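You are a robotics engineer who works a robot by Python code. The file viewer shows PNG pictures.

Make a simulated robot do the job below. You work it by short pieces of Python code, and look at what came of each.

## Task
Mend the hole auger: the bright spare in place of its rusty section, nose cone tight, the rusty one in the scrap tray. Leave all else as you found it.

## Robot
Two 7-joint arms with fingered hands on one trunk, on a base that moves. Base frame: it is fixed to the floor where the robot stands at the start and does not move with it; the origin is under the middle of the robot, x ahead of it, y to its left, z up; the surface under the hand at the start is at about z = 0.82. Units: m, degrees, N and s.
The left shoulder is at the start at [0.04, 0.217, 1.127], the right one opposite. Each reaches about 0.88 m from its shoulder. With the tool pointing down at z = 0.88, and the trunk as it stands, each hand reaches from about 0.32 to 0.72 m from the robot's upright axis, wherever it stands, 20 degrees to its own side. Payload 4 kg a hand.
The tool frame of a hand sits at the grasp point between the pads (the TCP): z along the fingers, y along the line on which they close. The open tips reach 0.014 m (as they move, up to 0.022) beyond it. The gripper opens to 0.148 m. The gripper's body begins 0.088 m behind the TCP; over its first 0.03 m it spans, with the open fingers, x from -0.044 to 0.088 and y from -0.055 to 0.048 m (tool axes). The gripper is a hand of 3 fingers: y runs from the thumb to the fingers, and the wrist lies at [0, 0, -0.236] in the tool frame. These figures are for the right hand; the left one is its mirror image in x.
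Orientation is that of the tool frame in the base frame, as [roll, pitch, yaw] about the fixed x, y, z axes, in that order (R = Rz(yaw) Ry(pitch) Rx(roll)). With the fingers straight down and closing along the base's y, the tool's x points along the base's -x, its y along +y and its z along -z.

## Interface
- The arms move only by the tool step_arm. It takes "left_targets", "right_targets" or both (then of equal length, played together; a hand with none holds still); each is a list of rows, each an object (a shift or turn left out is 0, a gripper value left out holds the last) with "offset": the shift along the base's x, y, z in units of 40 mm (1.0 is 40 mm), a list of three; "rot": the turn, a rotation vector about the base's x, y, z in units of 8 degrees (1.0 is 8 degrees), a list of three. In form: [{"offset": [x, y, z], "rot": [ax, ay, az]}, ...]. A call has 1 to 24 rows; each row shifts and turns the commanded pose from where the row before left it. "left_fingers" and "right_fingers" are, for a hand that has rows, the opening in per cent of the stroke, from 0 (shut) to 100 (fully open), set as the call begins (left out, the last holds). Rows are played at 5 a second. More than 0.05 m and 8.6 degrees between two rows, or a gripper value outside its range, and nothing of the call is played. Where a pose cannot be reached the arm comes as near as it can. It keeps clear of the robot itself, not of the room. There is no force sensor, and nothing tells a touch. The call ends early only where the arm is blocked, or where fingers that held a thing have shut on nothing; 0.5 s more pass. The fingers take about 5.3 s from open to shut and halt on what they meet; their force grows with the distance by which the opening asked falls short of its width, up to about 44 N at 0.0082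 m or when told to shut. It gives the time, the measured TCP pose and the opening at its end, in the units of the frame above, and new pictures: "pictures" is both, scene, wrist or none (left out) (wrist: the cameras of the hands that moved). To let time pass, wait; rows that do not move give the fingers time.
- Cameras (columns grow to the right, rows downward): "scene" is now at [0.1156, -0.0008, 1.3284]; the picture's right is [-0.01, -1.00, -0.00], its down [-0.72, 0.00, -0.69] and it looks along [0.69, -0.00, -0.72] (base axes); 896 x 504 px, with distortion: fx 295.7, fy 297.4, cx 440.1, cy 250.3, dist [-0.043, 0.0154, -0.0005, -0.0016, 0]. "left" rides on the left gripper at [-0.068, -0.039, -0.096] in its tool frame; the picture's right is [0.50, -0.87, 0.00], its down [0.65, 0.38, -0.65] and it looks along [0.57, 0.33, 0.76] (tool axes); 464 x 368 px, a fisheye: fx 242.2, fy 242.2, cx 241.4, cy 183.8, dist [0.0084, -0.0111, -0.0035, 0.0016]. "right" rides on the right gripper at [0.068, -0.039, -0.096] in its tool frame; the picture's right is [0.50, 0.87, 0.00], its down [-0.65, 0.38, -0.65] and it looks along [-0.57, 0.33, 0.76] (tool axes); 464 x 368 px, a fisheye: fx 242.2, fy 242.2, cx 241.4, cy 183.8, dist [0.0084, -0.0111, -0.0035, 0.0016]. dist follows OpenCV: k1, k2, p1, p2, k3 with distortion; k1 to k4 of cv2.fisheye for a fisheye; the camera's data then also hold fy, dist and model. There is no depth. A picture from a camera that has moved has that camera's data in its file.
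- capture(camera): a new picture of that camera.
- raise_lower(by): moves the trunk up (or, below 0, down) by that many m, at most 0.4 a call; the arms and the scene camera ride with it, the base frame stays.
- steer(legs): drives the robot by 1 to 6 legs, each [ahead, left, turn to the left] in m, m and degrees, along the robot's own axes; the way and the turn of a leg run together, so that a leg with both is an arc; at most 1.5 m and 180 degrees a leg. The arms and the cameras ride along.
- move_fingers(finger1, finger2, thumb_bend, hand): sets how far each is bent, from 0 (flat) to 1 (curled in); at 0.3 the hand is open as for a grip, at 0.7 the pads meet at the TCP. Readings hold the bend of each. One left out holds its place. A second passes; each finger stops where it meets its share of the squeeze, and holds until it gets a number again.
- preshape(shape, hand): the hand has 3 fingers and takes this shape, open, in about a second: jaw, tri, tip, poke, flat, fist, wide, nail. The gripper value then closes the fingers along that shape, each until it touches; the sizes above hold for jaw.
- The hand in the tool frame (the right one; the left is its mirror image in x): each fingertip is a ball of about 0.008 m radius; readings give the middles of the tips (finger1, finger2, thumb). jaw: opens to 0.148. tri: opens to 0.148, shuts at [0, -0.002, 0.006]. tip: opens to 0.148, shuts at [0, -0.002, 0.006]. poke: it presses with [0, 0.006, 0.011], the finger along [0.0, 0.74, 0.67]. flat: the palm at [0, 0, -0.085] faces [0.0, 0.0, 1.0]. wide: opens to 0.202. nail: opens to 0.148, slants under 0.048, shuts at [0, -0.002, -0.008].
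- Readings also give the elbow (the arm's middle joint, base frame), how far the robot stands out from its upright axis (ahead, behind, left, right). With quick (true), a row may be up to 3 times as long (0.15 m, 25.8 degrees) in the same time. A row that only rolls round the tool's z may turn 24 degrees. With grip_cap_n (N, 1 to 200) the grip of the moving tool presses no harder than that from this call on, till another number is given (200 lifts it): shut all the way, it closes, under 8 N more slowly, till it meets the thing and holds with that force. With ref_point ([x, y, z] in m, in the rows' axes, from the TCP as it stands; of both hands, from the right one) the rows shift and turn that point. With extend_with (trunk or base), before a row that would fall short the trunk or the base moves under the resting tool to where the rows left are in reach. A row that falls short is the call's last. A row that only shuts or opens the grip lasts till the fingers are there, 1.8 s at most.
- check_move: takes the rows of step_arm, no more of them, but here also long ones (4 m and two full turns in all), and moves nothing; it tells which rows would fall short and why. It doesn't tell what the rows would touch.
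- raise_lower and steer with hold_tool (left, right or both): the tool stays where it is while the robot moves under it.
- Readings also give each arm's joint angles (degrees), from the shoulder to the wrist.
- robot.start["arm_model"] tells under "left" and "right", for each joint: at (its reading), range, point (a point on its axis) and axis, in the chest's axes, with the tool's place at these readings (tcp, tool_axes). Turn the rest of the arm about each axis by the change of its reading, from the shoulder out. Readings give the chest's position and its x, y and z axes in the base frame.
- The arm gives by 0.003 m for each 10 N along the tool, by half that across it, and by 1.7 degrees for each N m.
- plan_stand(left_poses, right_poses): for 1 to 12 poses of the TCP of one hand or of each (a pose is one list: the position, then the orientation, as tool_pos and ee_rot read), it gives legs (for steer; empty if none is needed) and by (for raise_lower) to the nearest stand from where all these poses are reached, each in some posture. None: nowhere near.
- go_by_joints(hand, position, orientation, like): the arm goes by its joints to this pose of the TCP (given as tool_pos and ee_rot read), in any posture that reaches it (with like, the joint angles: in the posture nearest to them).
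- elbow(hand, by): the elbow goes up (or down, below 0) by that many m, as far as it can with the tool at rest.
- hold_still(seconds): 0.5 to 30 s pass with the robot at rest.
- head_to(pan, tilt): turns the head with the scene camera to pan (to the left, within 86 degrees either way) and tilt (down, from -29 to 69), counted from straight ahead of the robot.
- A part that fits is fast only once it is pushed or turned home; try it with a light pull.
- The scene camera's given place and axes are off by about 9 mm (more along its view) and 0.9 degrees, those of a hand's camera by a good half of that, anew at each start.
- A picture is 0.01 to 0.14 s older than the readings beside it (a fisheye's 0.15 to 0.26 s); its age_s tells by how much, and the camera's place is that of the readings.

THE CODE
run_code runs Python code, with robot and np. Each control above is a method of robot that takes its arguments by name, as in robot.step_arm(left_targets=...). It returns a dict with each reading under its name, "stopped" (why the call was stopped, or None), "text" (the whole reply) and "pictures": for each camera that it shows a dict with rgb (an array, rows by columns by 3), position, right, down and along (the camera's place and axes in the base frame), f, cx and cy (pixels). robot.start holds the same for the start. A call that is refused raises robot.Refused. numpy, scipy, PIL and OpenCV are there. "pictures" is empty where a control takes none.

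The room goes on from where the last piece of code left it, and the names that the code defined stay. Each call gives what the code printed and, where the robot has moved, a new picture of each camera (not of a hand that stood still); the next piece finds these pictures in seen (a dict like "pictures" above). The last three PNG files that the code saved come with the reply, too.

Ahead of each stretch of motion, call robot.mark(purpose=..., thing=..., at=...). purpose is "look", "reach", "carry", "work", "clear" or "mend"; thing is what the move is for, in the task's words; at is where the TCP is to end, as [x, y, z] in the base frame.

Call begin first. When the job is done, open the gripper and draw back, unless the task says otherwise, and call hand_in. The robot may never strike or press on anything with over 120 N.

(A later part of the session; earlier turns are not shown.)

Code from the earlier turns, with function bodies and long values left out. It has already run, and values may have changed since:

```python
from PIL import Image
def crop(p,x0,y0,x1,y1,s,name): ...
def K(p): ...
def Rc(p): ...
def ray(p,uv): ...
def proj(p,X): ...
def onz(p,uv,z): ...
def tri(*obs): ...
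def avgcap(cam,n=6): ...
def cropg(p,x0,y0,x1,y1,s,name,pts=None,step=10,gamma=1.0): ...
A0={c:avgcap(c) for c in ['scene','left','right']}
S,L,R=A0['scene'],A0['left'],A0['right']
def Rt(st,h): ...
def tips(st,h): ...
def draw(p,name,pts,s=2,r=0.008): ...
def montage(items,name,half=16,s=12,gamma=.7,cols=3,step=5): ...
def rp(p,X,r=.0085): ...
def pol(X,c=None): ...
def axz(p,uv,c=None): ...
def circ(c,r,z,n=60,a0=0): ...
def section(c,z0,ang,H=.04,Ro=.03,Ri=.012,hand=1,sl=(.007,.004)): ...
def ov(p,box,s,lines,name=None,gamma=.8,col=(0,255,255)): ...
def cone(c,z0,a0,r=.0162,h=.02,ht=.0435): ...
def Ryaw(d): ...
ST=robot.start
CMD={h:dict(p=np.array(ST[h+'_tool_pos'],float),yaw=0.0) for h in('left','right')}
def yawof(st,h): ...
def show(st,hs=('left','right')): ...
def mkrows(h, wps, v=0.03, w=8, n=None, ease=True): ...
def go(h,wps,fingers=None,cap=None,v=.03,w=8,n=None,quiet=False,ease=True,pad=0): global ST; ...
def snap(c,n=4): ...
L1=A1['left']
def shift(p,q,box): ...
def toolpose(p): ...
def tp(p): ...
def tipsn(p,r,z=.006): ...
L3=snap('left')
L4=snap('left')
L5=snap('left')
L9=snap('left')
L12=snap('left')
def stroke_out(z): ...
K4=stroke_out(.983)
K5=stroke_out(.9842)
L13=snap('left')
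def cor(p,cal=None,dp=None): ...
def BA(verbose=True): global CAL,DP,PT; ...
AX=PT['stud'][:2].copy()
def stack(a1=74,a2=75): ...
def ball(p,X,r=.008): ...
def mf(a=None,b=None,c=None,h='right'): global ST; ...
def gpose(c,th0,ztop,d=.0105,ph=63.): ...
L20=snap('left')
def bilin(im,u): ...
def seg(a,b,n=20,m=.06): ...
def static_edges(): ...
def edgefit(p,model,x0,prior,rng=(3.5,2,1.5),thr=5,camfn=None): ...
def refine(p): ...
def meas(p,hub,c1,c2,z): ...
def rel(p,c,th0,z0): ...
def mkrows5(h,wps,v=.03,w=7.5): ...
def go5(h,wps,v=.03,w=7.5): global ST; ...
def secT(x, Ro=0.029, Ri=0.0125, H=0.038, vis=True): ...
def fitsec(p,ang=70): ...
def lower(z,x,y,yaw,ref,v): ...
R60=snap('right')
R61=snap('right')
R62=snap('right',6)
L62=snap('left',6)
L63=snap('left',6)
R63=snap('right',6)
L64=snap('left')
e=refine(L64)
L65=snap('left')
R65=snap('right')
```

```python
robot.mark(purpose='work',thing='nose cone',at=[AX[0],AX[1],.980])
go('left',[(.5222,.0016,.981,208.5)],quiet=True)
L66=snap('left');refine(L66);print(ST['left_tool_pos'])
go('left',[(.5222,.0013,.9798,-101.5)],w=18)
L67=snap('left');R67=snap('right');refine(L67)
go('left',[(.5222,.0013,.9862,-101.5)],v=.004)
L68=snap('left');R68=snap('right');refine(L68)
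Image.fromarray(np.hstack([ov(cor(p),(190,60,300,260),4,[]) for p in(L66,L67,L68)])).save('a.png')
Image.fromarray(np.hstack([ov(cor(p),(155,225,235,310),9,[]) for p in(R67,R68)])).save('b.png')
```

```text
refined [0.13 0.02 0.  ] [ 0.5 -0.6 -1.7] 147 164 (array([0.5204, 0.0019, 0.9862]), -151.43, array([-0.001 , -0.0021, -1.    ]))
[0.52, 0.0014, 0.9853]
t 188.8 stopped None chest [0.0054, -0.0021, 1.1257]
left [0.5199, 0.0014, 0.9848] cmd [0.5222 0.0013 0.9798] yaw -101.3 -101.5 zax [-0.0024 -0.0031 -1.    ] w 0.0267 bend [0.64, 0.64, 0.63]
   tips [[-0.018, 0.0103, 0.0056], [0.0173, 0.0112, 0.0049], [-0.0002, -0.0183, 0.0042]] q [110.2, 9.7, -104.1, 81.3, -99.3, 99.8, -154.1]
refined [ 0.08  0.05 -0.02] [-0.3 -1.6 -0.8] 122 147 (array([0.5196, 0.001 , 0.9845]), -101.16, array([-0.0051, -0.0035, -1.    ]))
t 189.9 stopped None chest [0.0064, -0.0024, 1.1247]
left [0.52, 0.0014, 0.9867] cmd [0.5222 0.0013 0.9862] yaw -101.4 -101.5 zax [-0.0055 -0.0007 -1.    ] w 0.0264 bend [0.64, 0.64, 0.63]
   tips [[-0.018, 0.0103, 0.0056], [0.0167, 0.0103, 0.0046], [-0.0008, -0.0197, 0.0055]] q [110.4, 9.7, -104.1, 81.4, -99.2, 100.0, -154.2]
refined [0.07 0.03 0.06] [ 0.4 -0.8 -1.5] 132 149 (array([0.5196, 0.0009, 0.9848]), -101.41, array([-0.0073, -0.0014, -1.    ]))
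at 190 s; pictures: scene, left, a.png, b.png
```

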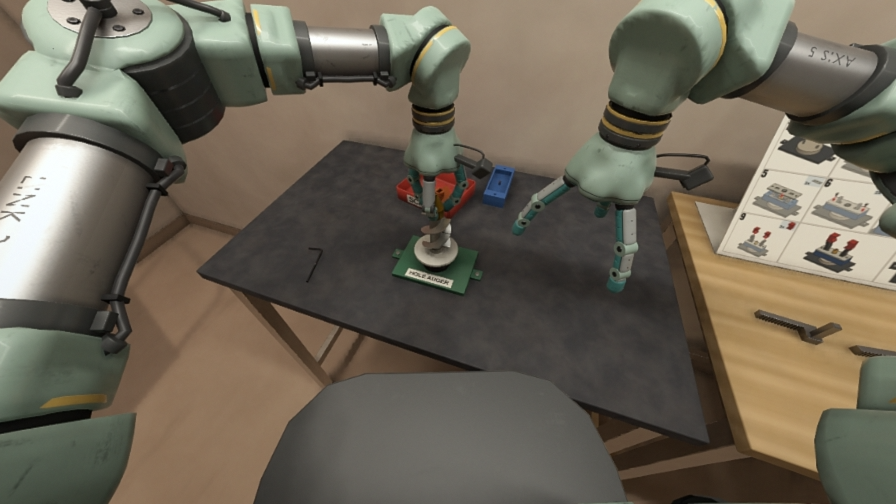

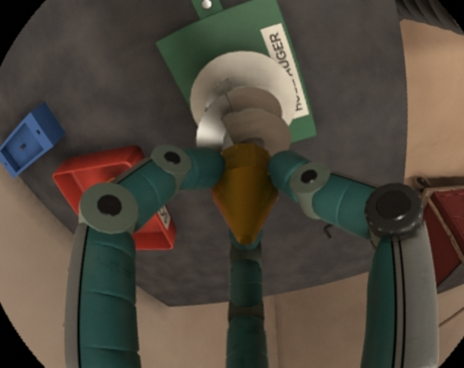

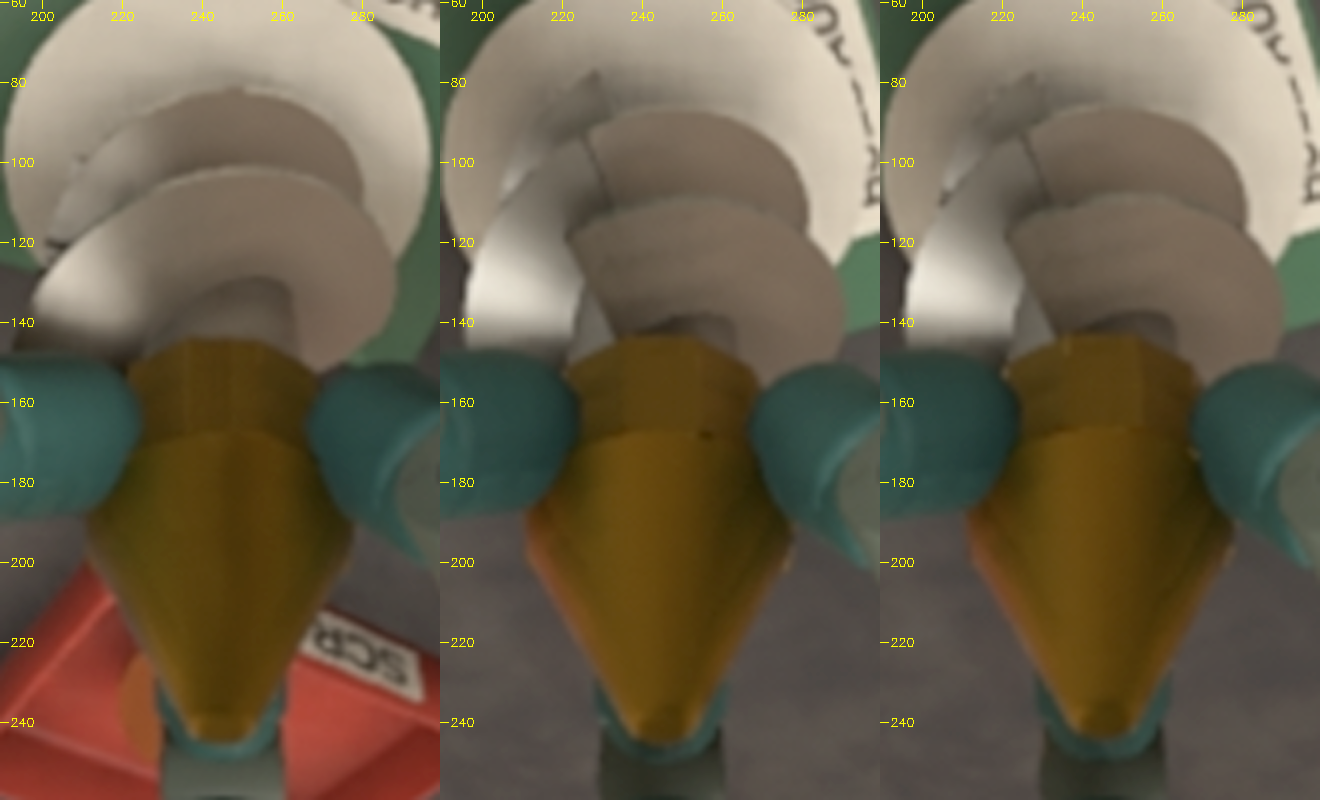

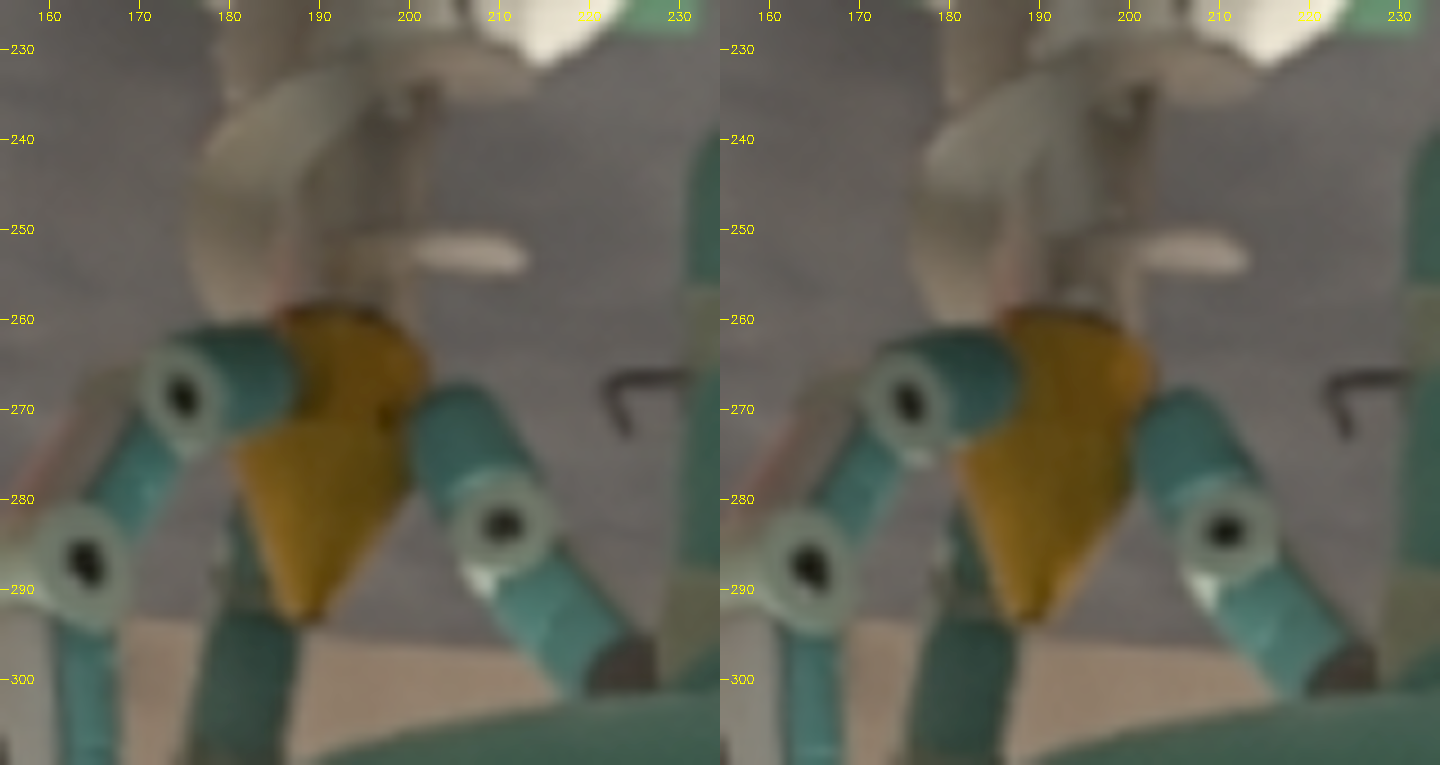

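```python
def regrip(z,yaw=198.5):
    go('left',[(.5222,.0013,z,CMD['left']['yaw'])],fingers=28,pad=3,quiet=True)
    ra=snap('right')
    go('left',[(.5222,.0013,z,yaw)],w=22,quiet=True)
    go('left',[(.5222,.0013,z-.0005,yaw)],fingers=0,cap=200,pad=4,quiet=True)
    b=snap('left');refine(b);print(ST['left_width']);return ra,b
KI=[]
for z in (.9835,.9823,.9811):
    ra,b=regrip(z)
    go('left',[(.5222,.0013,z-.0022,-101.5)],w=20)
    c=snap('left');refine(c);rc=snap('right');KI.append((ra,b,c,rc))
    if ST['stopped'] or abs(yawof(ST,'left')+101.5)>1: break
Image.fromarray(np.hstack([ov(cor(p),(205,110,285,255),3,[]) for k in KI for p in k[1:3]])).save('a.png')
Image.fromarray(np.hstack([ov(cor(k[3]),(165,235,220,305),9,[]) for k in KI])).save('b.png')
```

```text
refined [ 0.1  -0.06 -0.04] [ 0.2  0.5 -0.9] 146 173 (array([0.5195, 0.0021, 0.9841]), -161.51, array([-0.0037,  0.0016, -1.    ]))
0.0277
t 200.8 stopped None chest [0.0044, -0.0031, 1.1268]
left [0.5202, -0.0005, 0.9824] cmd [0.5222 0.0013 0.9813] yaw -101.2 -101.5 zax [-0.0058 -0.0024 -1.    ] w 0.0278 bend [0.64, 0.64, 0.63]
   tips [[-0.0169, 0.0097, 0.0044], [0.0184, 0.0114, 0.0061], [0.0008, -0.0184, 0.0052]] q [110.4, 9.6, -104.8, 81.4, -98.4, 98.9, -153.8]
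refined [ 0.06  0.09 -0.02] [-0.  -0.3 -0.6] 125 150 (array([ 0.5189, -0.0002,  0.983 ]), -101.29, array([-0.0058, -0.0039, -1.    ]))
refined [ 0.14 -0.05 -0.03] [ 0.1 -0.6 -1.3] 148 175 (array([0.5198, 0.0019, 0.9835]), -161.39, array([-0.0034,  0.0009, -1.    ]))
0.0274
t 212.1 stopped None chest [0.0046, -0.0031, 1.1273]
left [0.5192, -0.0009, 0.9816] cmd [0.5222 0.0013 0.9801] yaw -101.3 -101.5 zax [ 0.0031 -0.0024 -1.    ] w 0.0275 bend [0.64, 0.64, 0.63]
   tips [[-0.0167, 0.01, 0.0056], [0.018, 0.0107, 0.0048], [-0.0006, -0.0185, 0.004]] q [110.5, 9.7, -104.9, 82.2, -98.7, 98.2, -152.9]
refined [ 0.    0.04 -0.02] [-0.1 -0.6 -0.9] 128 153 (array([ 0.519 , -0.0001,  0.982 ]), -101.32, array([ 0.0021, -0.0033, -1.    ]))
refined [ 0.11  0.01 -0.01] [ 0.5 -0.1 -1.3] 154 170 (array([0.5197, 0.0024, 0.9817]), -161.41, array([-0.0049, -0.0026, -1.    ]))
0.0266
t 222.8 stopped None chest [0.0051, -0.0022, 1.1244]
left [0.5195, -0.0004, 0.9804] cmd [0.5222 0.0013 0.9789] yaw -101.4 -101.5 zax [-0.0021 -0.0014 -1.    ] w 0.0266 bend [0.64, 0.64, 0.63]
   tips [[-0.0169, 0.0097, 0.0058], [0.0184, 0.011, 0.0054], [-0.0003, -0.0175, 0.0048]] q [110.6, 9.5, -105.3, 81.8, -98.1, 98.1, -153.4]
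refined [ 0.05  0.07 -0.02] [ 0.1 -0.7 -1.1] 130 152 (array([ 0.5192, -0.0003,  0.9802]), -101.33, array([-0.0033, -0.0019, -1.    ]))
at 223 s; pictures: scene, left, a.png, b.png
```

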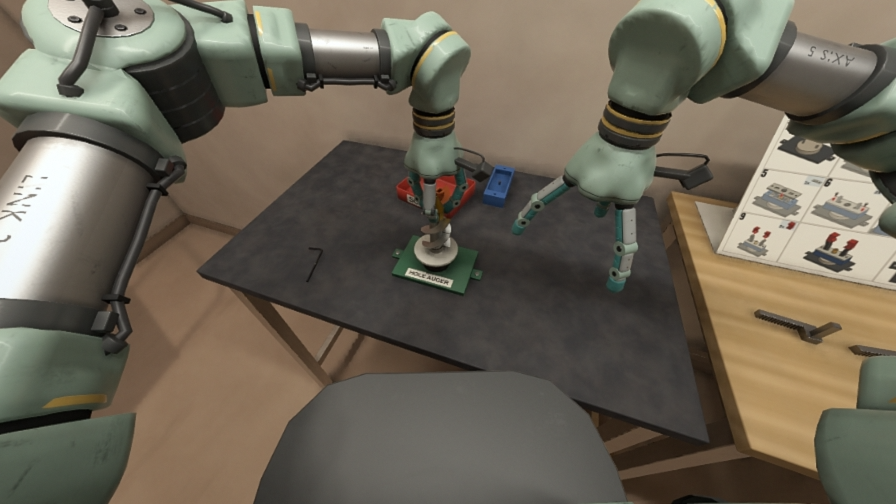

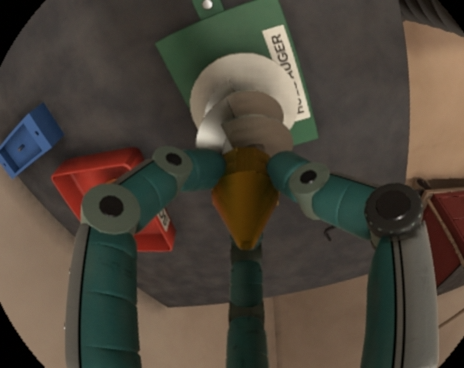

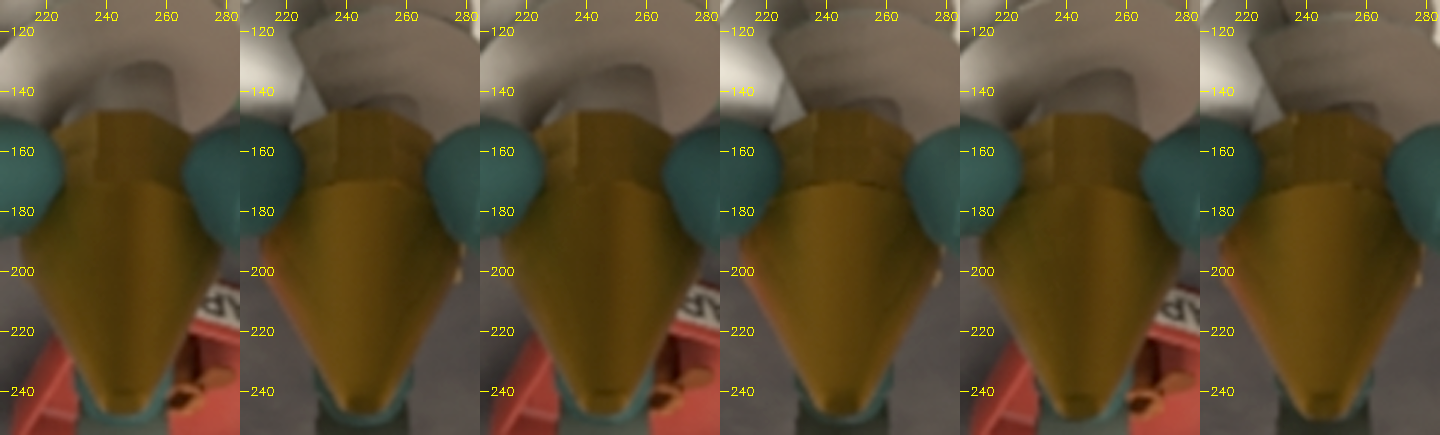

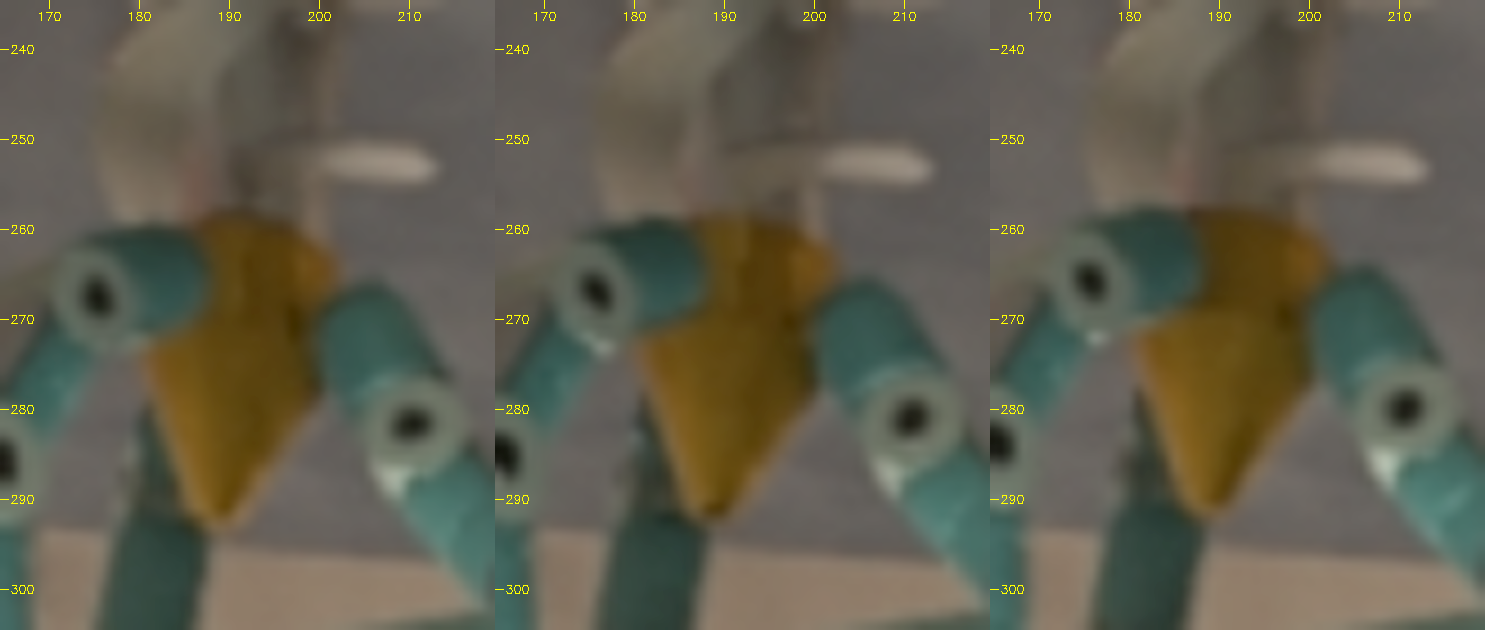

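```python
ra,b=regrip(.9808,228.5)
FIN=[b]
go('left',[(.5222,.0013,.9790,38.5)],w=20,quiet=True)
def lag():
    p=snap('left');FIN.append(p)
    l=[((a-CMD['left']['yaw']+180)%360-180) for a in (yawof(ST,'left'),tp(p)[1])]
    print(CMD['left']['yaw'],'lag',np.round(l,2),'z',ST['left_tool_pos'][2],ST['left_fingertips'],'f',shift(FIN[0],p,(155,148,190,175)).round(1),shift(FIN[0],p,(292,165,325,195)).round(1));return np.mean(l)
l=lag()
while l<.55 and CMD['left']['yaw']>-105 and not ST['stopped']:
    go('left',[(.5222,.0013,CMD['left']['p'][2]-.00007,CMD['left']['yaw']-15)],w=7.5,quiet=True,ease=False);l=lag()
Image.fromarray(np.hstack([ov(cor(p),(190,110,300,260),4,[]) for p in (FIN[0],FIN[-2],FIN[-1])])).save('a.png')
```

```text
refined [ 0.08 -0.01  0.04] [-0.2  0.2 -1.9] 136 161 (array([0.5196, 0.0012, 0.9815]), -131.54, array([-0.0015, -0.0017, -1.    ]))
0.0271
38.5 lag [-0.2  -0.11] z 0.9806 [[-0.0171, 0.0091, 0.005], [0.018, 0.0096, 0.0049], [-0.0001, -0.019, 0.004]] f [0.9 1. ] [ 1.3 -0.4]
23.5 lag [0.1  0.11] z 0.9805 [[-0.0171, 0.0091, 0.005], [0.018, 0.0096, 0.0049], [-0.0001, -0.019, 0.004]] f [0.5 1.1] [ 0.9 -0.1]
8.5 lag [-0.1  -0.13] z 0.981 [[-0.0171, 0.0091, 0.005], [0.018, 0.0096, 0.0049], [-0.0001, -0.019, 0.004]] f [0.4 1. ] [ 0.7 -0. ]
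-6.5 lag [0.1  0.13] z 0.981 [[-0.0171, 0.0091, 0.005], [0.018, 0.0096, 0.0049], [-0.0001, -0.019, 0.004]] f [0.5 1.1] [ 1.  -0.2]
-21.5 lag [-0.1  -0.13] z 0.9802 [[-0.0178, 0.0096, 0.0059], [0.017, 0.011, 0.005], [-0.0001, -0.019, 0.004]] f [ 0.1 -0.1] [0.8 0. ]
-36.5 lag [0.2  0.14] z 0.9801 [[-0.0165, 0.0099, 0.0052], [0.0172, 0.0101, 0.0045], [-0.0001, -0.019, 0.004]] f [0.1 0.8] [ 0.9 -0. ]
-51.5 lag [ 0.   -0.02] z 0.9801 [[-0.0172, 0.0112, 0.0046], [0.0172, 0.0101, 0.0045], [-0.0001, -0.019, 0.004]] f [-0.2  1.9] [ 0.6 -0.2]
-66.5 lag [ 0.   -0.01] z 0.9801 [[-0.0156, 0.0127, 0.0056], [0.0178, 0.0089, 0.0051], [0.0001, -0.018, 0.0043]] f [-0.8  3.3] [ 0.3 -0.1]
-81.5 lag [0.4  0.35] z 0.9802 [[-0.0156, 0.0127, 0.0056], [0.0183, 0.0088, 0.0049], [0.0001, -0.018, 0.0043]] f [-0.7  4.8] [ 0.4 -0.1]
Traceback (most recent call last):
  File "code72", line 11, in <module>
    go('left',[(.5222,.0013,CMD['left']['p'][2]-.00007,CMD['left']['yaw']-15)],w=7.5,quiet=True,ease=False);l=lag()
                                                                                                              ~~~^^
  File "code72", line 8, in lag
    print(CMD['left']['yaw'],'lag',np.round(l,2),'z',ST['left_tool_pos'][2],ST['left_fingertips'],'f',shift(FIN[0],p,(155,148,190,175)).round(1),shift(FIN[0],p,(292,165,325,195)).round(1));return np.mean(l)
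                                                                                                      ~~~~~^^^^^^^^^^^^^^^^^^^^^^^^^^^^
  File "code13", line 13, in shift
    W=np.eye(2,3,dtype=np.float32);return cv2.findTransformECC(g(p),g(q),W,cv2.MOTION_TRANSLATION)[1][:,2]
                                          ~~~~~~~~~~~~~~~~~~~~^^^^^^^^^^^^^^^^^^^^^^^^^^^^^^^^^^^^
cv2.error: OpenCV(4.12.0) /io/opencv/modules/video/src/ecc.cpp:589: error: (-7:Iterations do not converge) The algorithm stopped before its convergence. The correlation is going to be minimized. Images may be uncorrelated or non-overlapped in function 'findTransformECC'
at 242 s; pictures: scene, left
```

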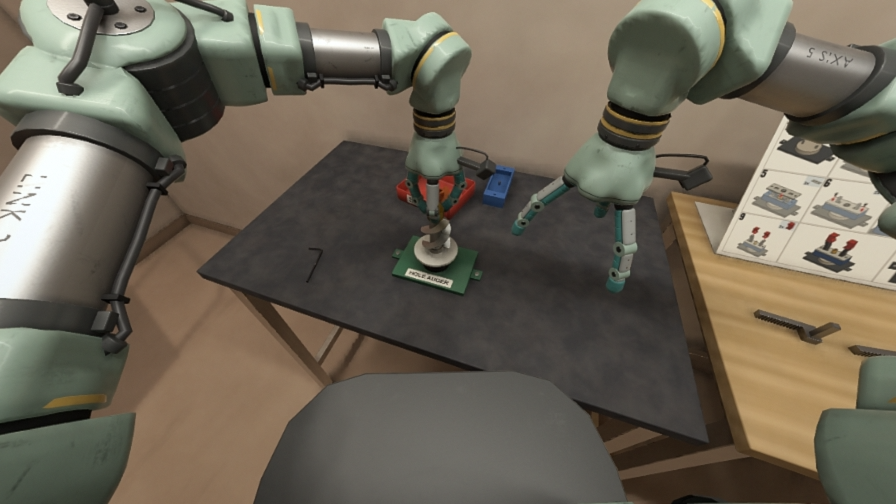

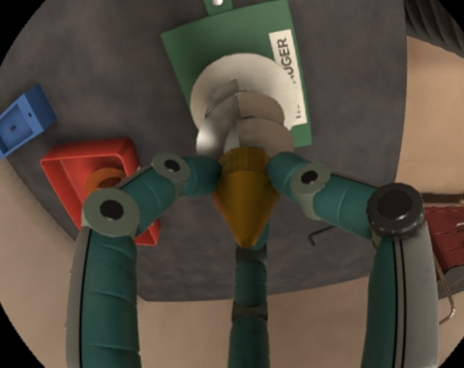

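```python
show(ST,['left']);print(tp(FIN[-1]),len(FIN))
def enh(p):
    im=ov(cor(p),(215,135,277,180),6,[],gamma=1).astype(float)
    return np.clip((im-np.array([35,20,0]))*2.6,0,255).astype(np.uint8)
ims=[enh(p) for p in FIN]+[enh(L3)]
Image.fromarray(np.vstack([np.hstack(ims[i:i+4]) for i in range(0,12,4)])).save('a.png')
print([round(yawof(p['st'],'left'),1) for p in FIN])
Image.fromarray(np.hstack([ov(cor(p),(150,60,340,260),4,[]) for p in (L3,FIN[-1])])).save('b.png')
```

```text
t 241.8 stopped None chest [0.0046, -0.0017, 1.1265]
left [0.5188, -0.0005, 0.9802] cmd [0.5222 0.0013 0.9784] yaw -95.7 -96.5 zax [-0.  0. -1.] w 0.0273 bend [0.64, 0.64, 0.63]
   tips [[-0.0148, 0.0138, 0.0044], [0.0192, 0.0073, 0.0043], [0.0001, -0.018, 0.0043]] q [110.9, 9.3, -105.9, 81.8, -97.5, 97.6, -147.6]
(array([ 0.5205, -0.0004,  0.981 ]), -95.84, array([ 0.0006, -0.0005, -1.    ])) 11
[-131.5, 38.3, 23.6, 8.4, -6.4, -21.6, -36.3, -51.5, -66.5, -81.1, -95.7]
at 242 s; pictures: a.png, b.png
```

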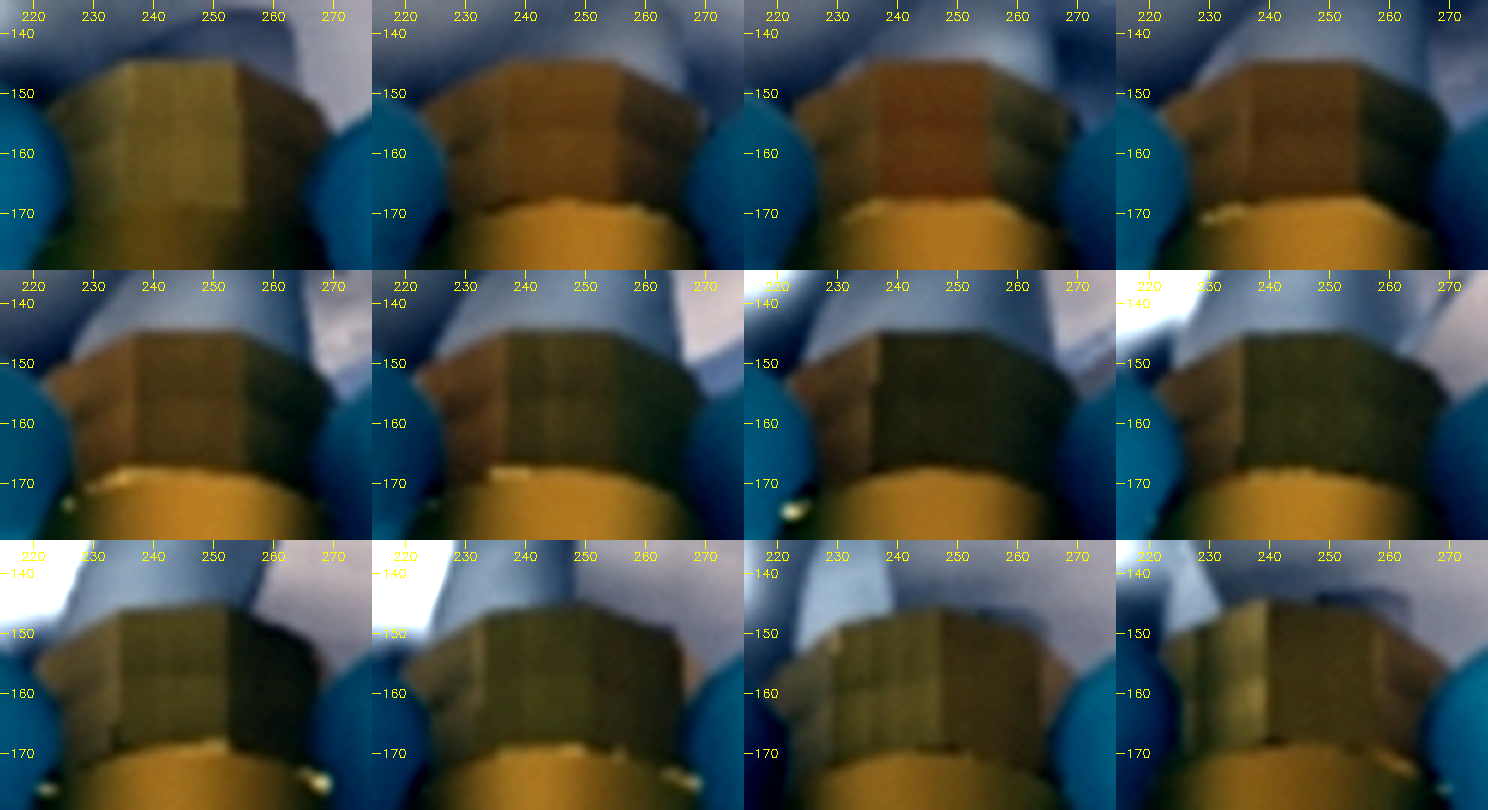

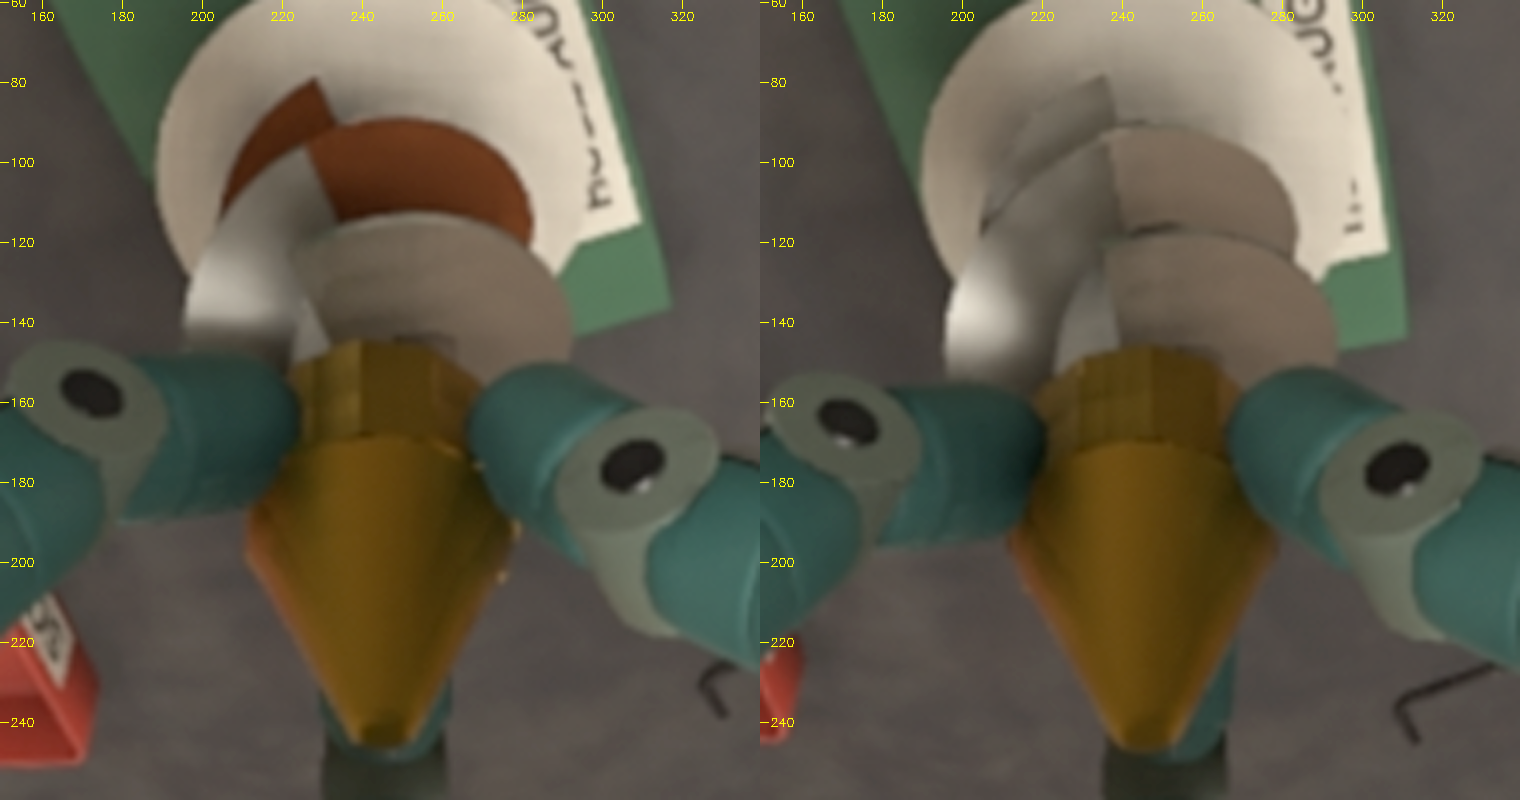

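```python
go('left',[(.5222,.0013,.9783,-112)],w=5.5,ease=False)
p=snap('left',6);FIN.append(p);print(tp(p))
Image.fromarray(np.hstack([enh(p) for p in FIN[-4:]])).save('a.png')
Image.fromarray(np.hstack([ov(cor(p),(150,60,340,260),4,[]) for p in FIN[-2:]])).save('b.png')
```

```text
t 243.1 stopped None chest [0.0058, -0.003, 1.1264]
left [0.5194, 0.0003, 0.9812] cmd [0.5222 0.0013 0.9783] yaw -111.0 -112.0 zax [-0.0039 -0.0004 -1.    ] w 0.0273 bend [0.64, 0.64, 0.63]
   tips [[-0.0151, 0.013, 0.0048], [0.0189, 0.0081, 0.005], [0.0001, -0.018, 0.0043]] q [111.2, 9.2, -106.5, 81.7, -96.8, 97.2, -162.8]
(array([ 0.5195, -0.0005,  0.9802]), -110.93, array([-0.0039,  0.0008, -1.    ]))
at 243 s; pictures: scene, left, a.png, b.png
```

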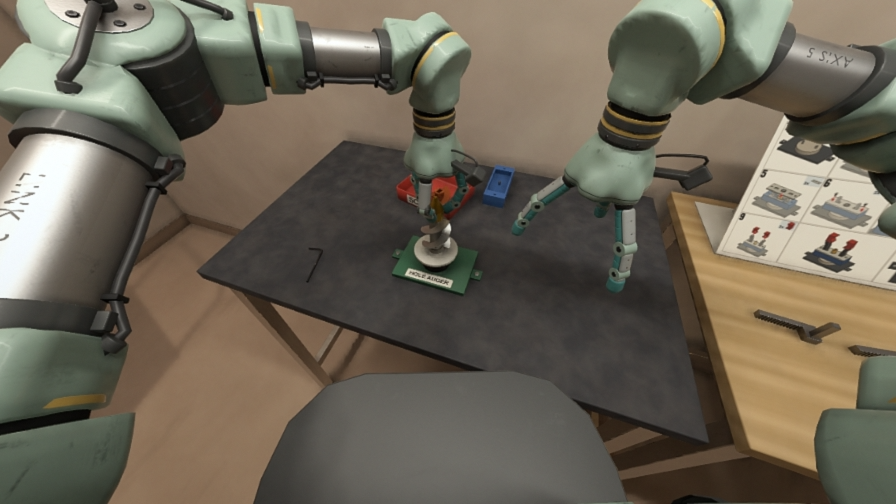

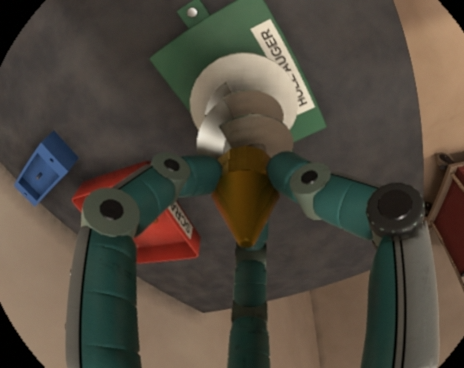

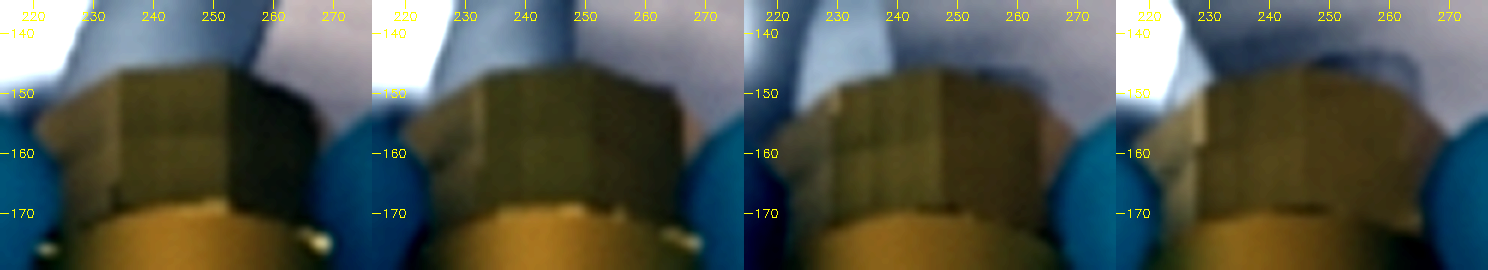

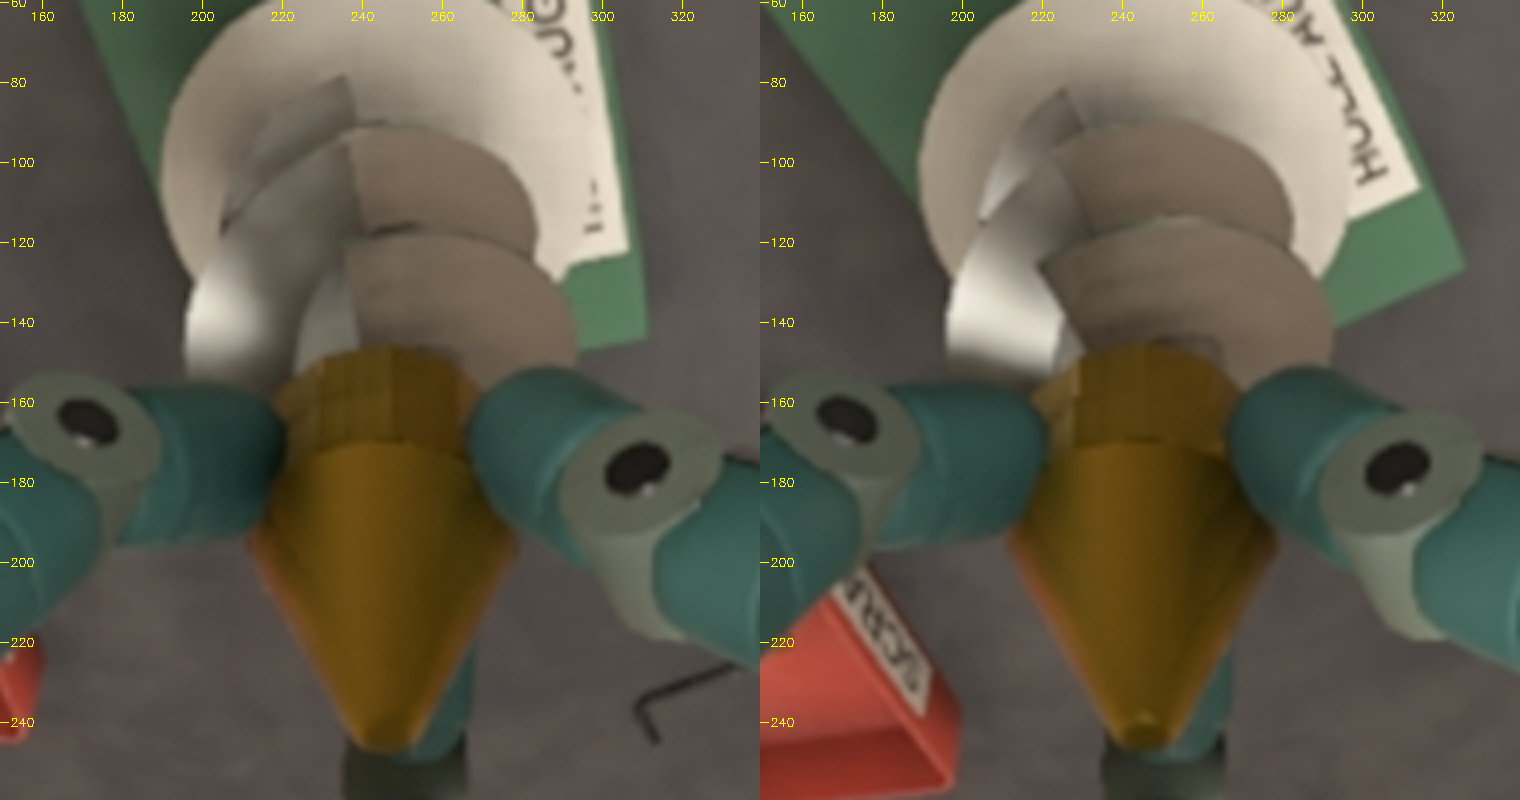

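```python
robot.mark(purpose='clear',thing='nose cone',at=[.52,.2,1.06])
go('left',[(.5222,.0013,.9795,-111)],fingers=36,pad=4,quiet=True)
go('left',[(.5222,.0013,1.036,-101.5)],v=.018,quiet=True)
L70=snap('left',6);refine(L70)
go('left',[(.522,.05,1.055,-95),(.52,.2,1.06,-75)],fingers=100,v=.02,pad=4)
E={c:snap(c,8) for c in A0};refine(E['scene']);refine(E['right']);refine(E['left']);show(ST)
M=[circ(AX,.0155,.963),circ(AX,.0155,.980),circ(AX,.003,1.0068)]
Image.fromarray(np.hstack([ov(cor(p),(195,35,295,170),7,M) for p in (L1,L70)])).save('a.png')
Image.fromarray(np.vstack([ov(cor(p),(295,155,565,300),4,[]) for p in (S,E['scene'])])).save('b.png')
ov(cor(E['right']),(155,175,245,305),8,[],'c.png')
```

```text
refined [ 0.1  -0.05  0.05] [ 0.2 -1.2  0.1] 135 159 (array([0.5196, 0.0006, 1.0385]), -101.57, array([-0.0052,  0.0013, -1.    ]))
t 249.6 stopped None chest [0.0044, -0.0004, 1.1264]
left [0.5169, 0.1987, 1.0637] cmd [0.52 0.2  1.06] yaw -75.0 -75.0 zax [-0.0034 -0.0009 -1.    ] w 0.1474 bend [0.3, 0.3, 0.3]
   tips [[-0.0706, 0.041, 0.0057], [0.071, 0.0413, 0.0058], [0.0002, -0.0826, 0.006]] q [122.7, 33.8, -110.7, 89.0, -98.2, 108.6, -149.7]
refined [-0.    0.02  0.03] [-0.6  0.4  0.6] 162 200 (array([ 0.3935, -0.1978,  1.0321]), 45.14, array([ 0.0006,  0.0009, -1.    ]))
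refined [0.05 0.04 0.03] [ 0.1 -0.5  0.2] 31 36 (array([0.5182, 0.1991, 1.0634]), -74.99, array([-0.0043, -0.0035, -1.    ]))
t 249.6 stopped None chest [0.0044, -0.0004, 1.1264]
left [0.5169, 0.1987, 1.0637] cmd [0.52 0.2  1.06] yaw -75.0 -75.0 zax [-0.0034 -0.0009 -1.    ] w 0.1474 bend [0.3, 0.3, 0.3]
   tips [[-0.0706, 0.041, 0.0057], [0.071, 0.0413, 0.0058], [0.0002, -0.0826, 0.006]] q [122.7, 33.8, -110.7, 89.0, -98.2, 108.6, -149.7]
right [0.3938, -0.1979, 1.0331] cmd [ 0.395 -0.2    1.03 ] yaw 45.2 45.0 zax [ 0.0012  0.0012 -1.    ] w 0.1472 bend [0.3, 0.3, 0.3]
   tips [[0.0722, 0.0412, 0.0059], [-0.0717, 0.0405, 0.0064], [-0.0007, -0.0821, 0.0058]] q [104.3, 45.7, -79.2, 121.1, -116.2, 128.0, 77.5]
at 250 s; pictures: scene, left, a.png, b.png, c.png
```

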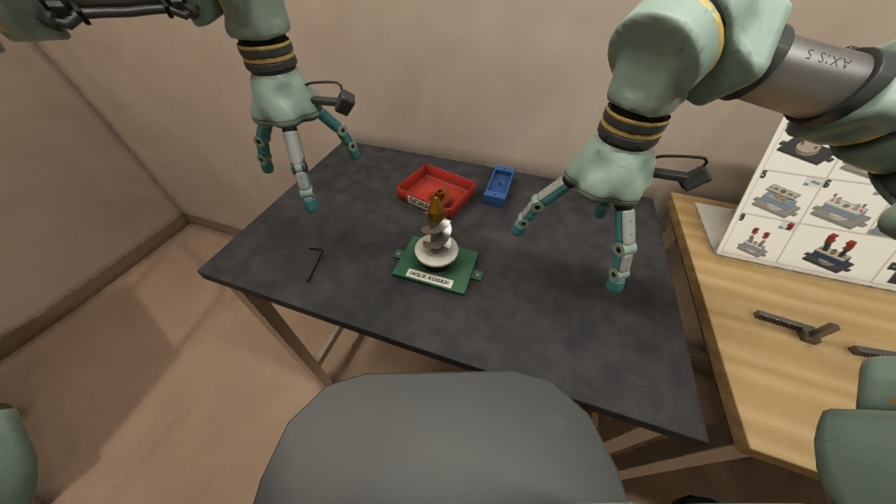

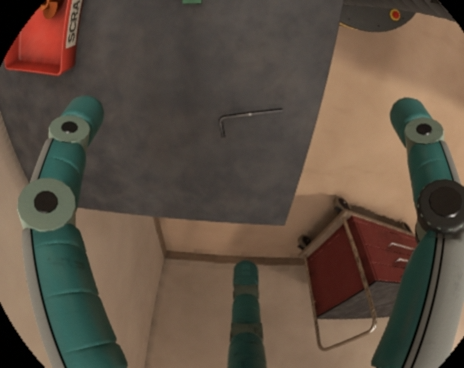

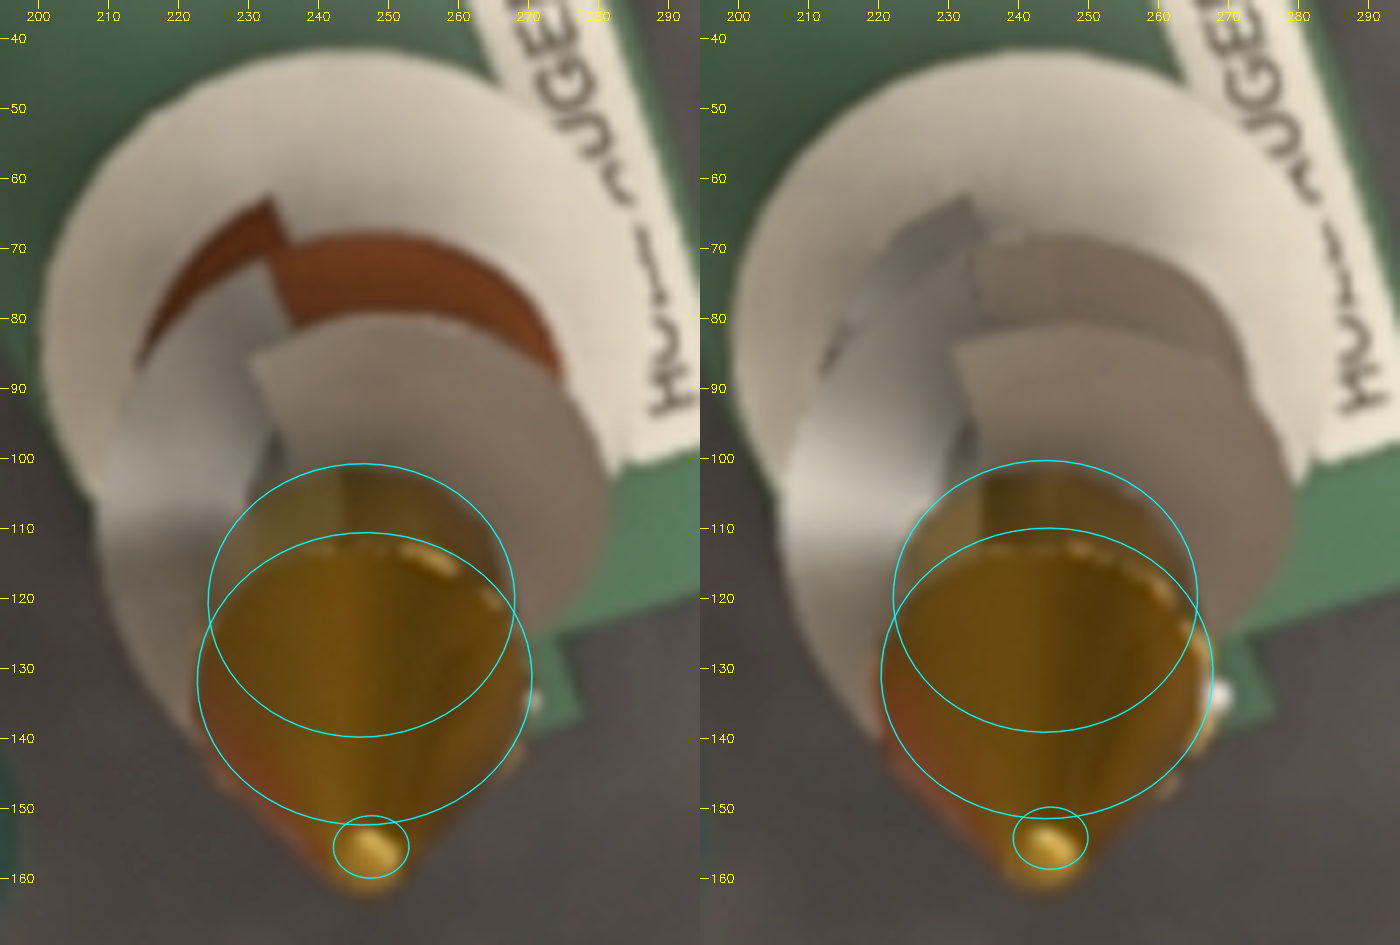

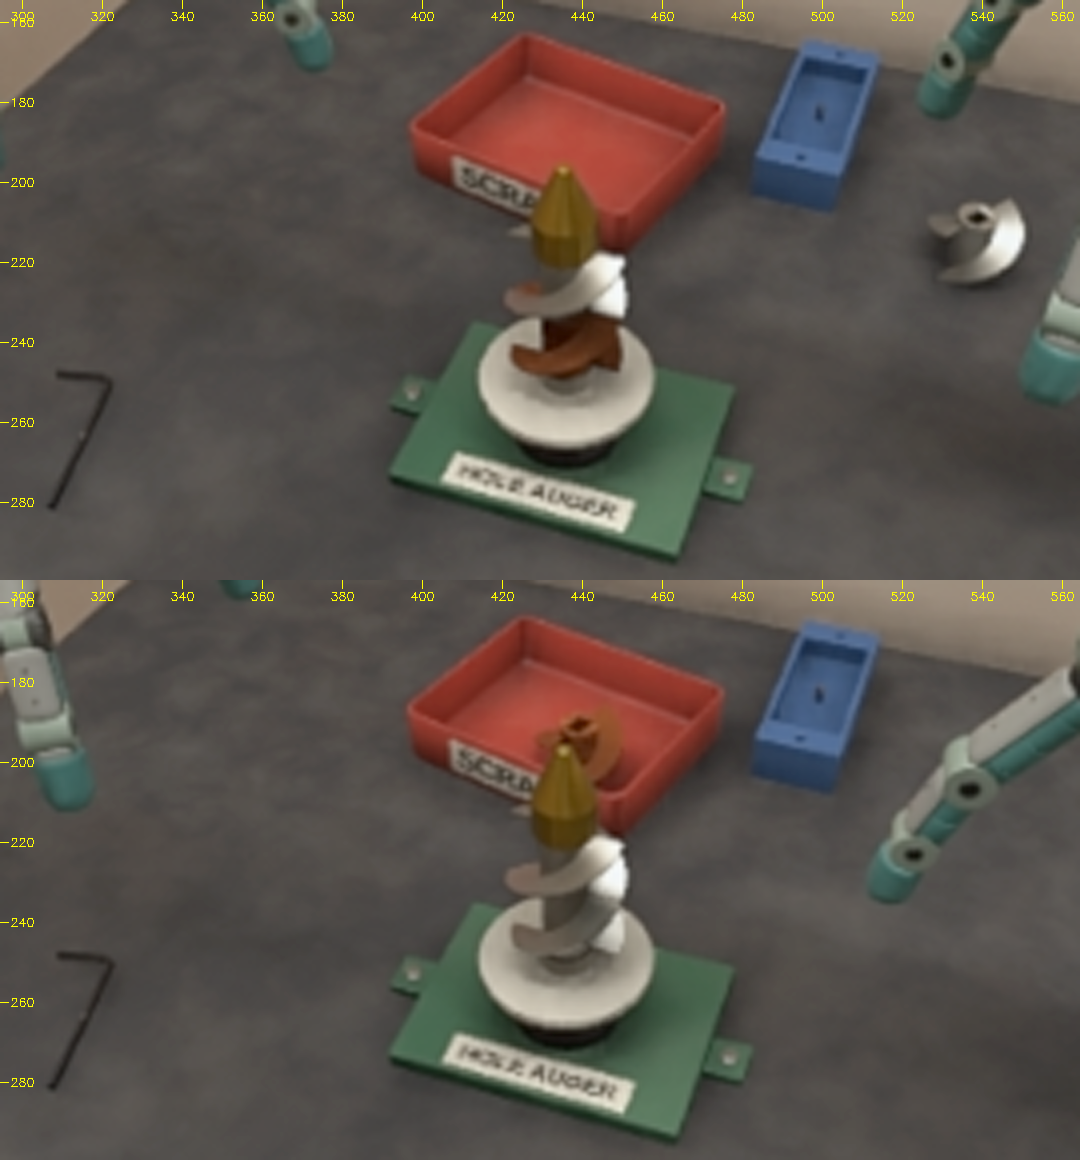

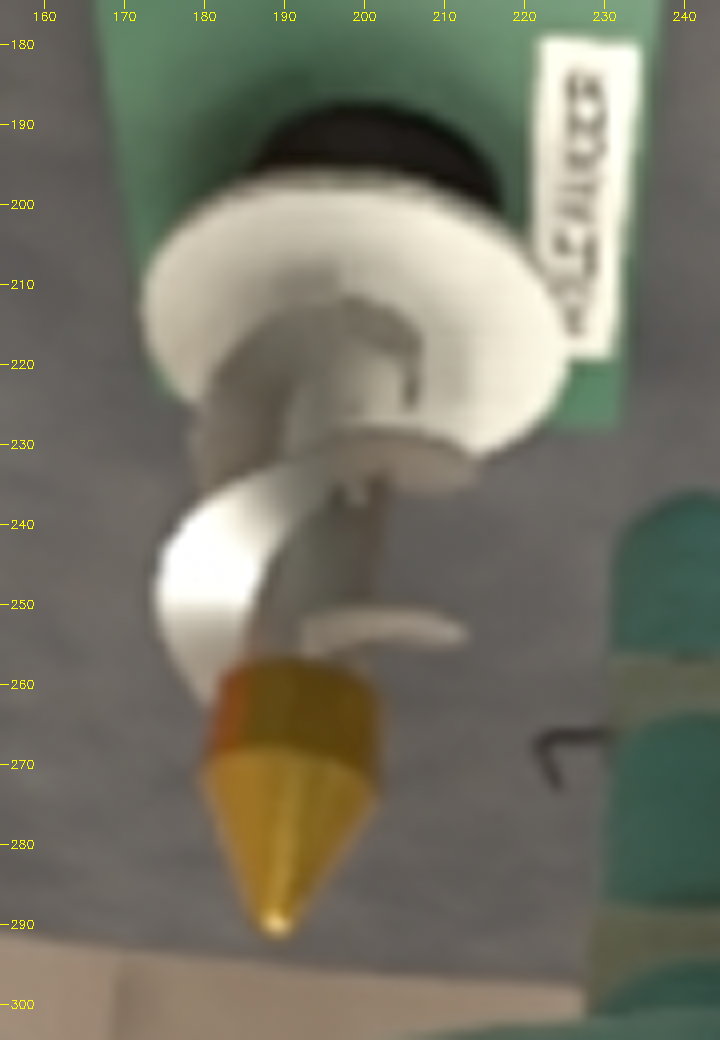

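Request:
hand_in()

```text
Handed in.
```

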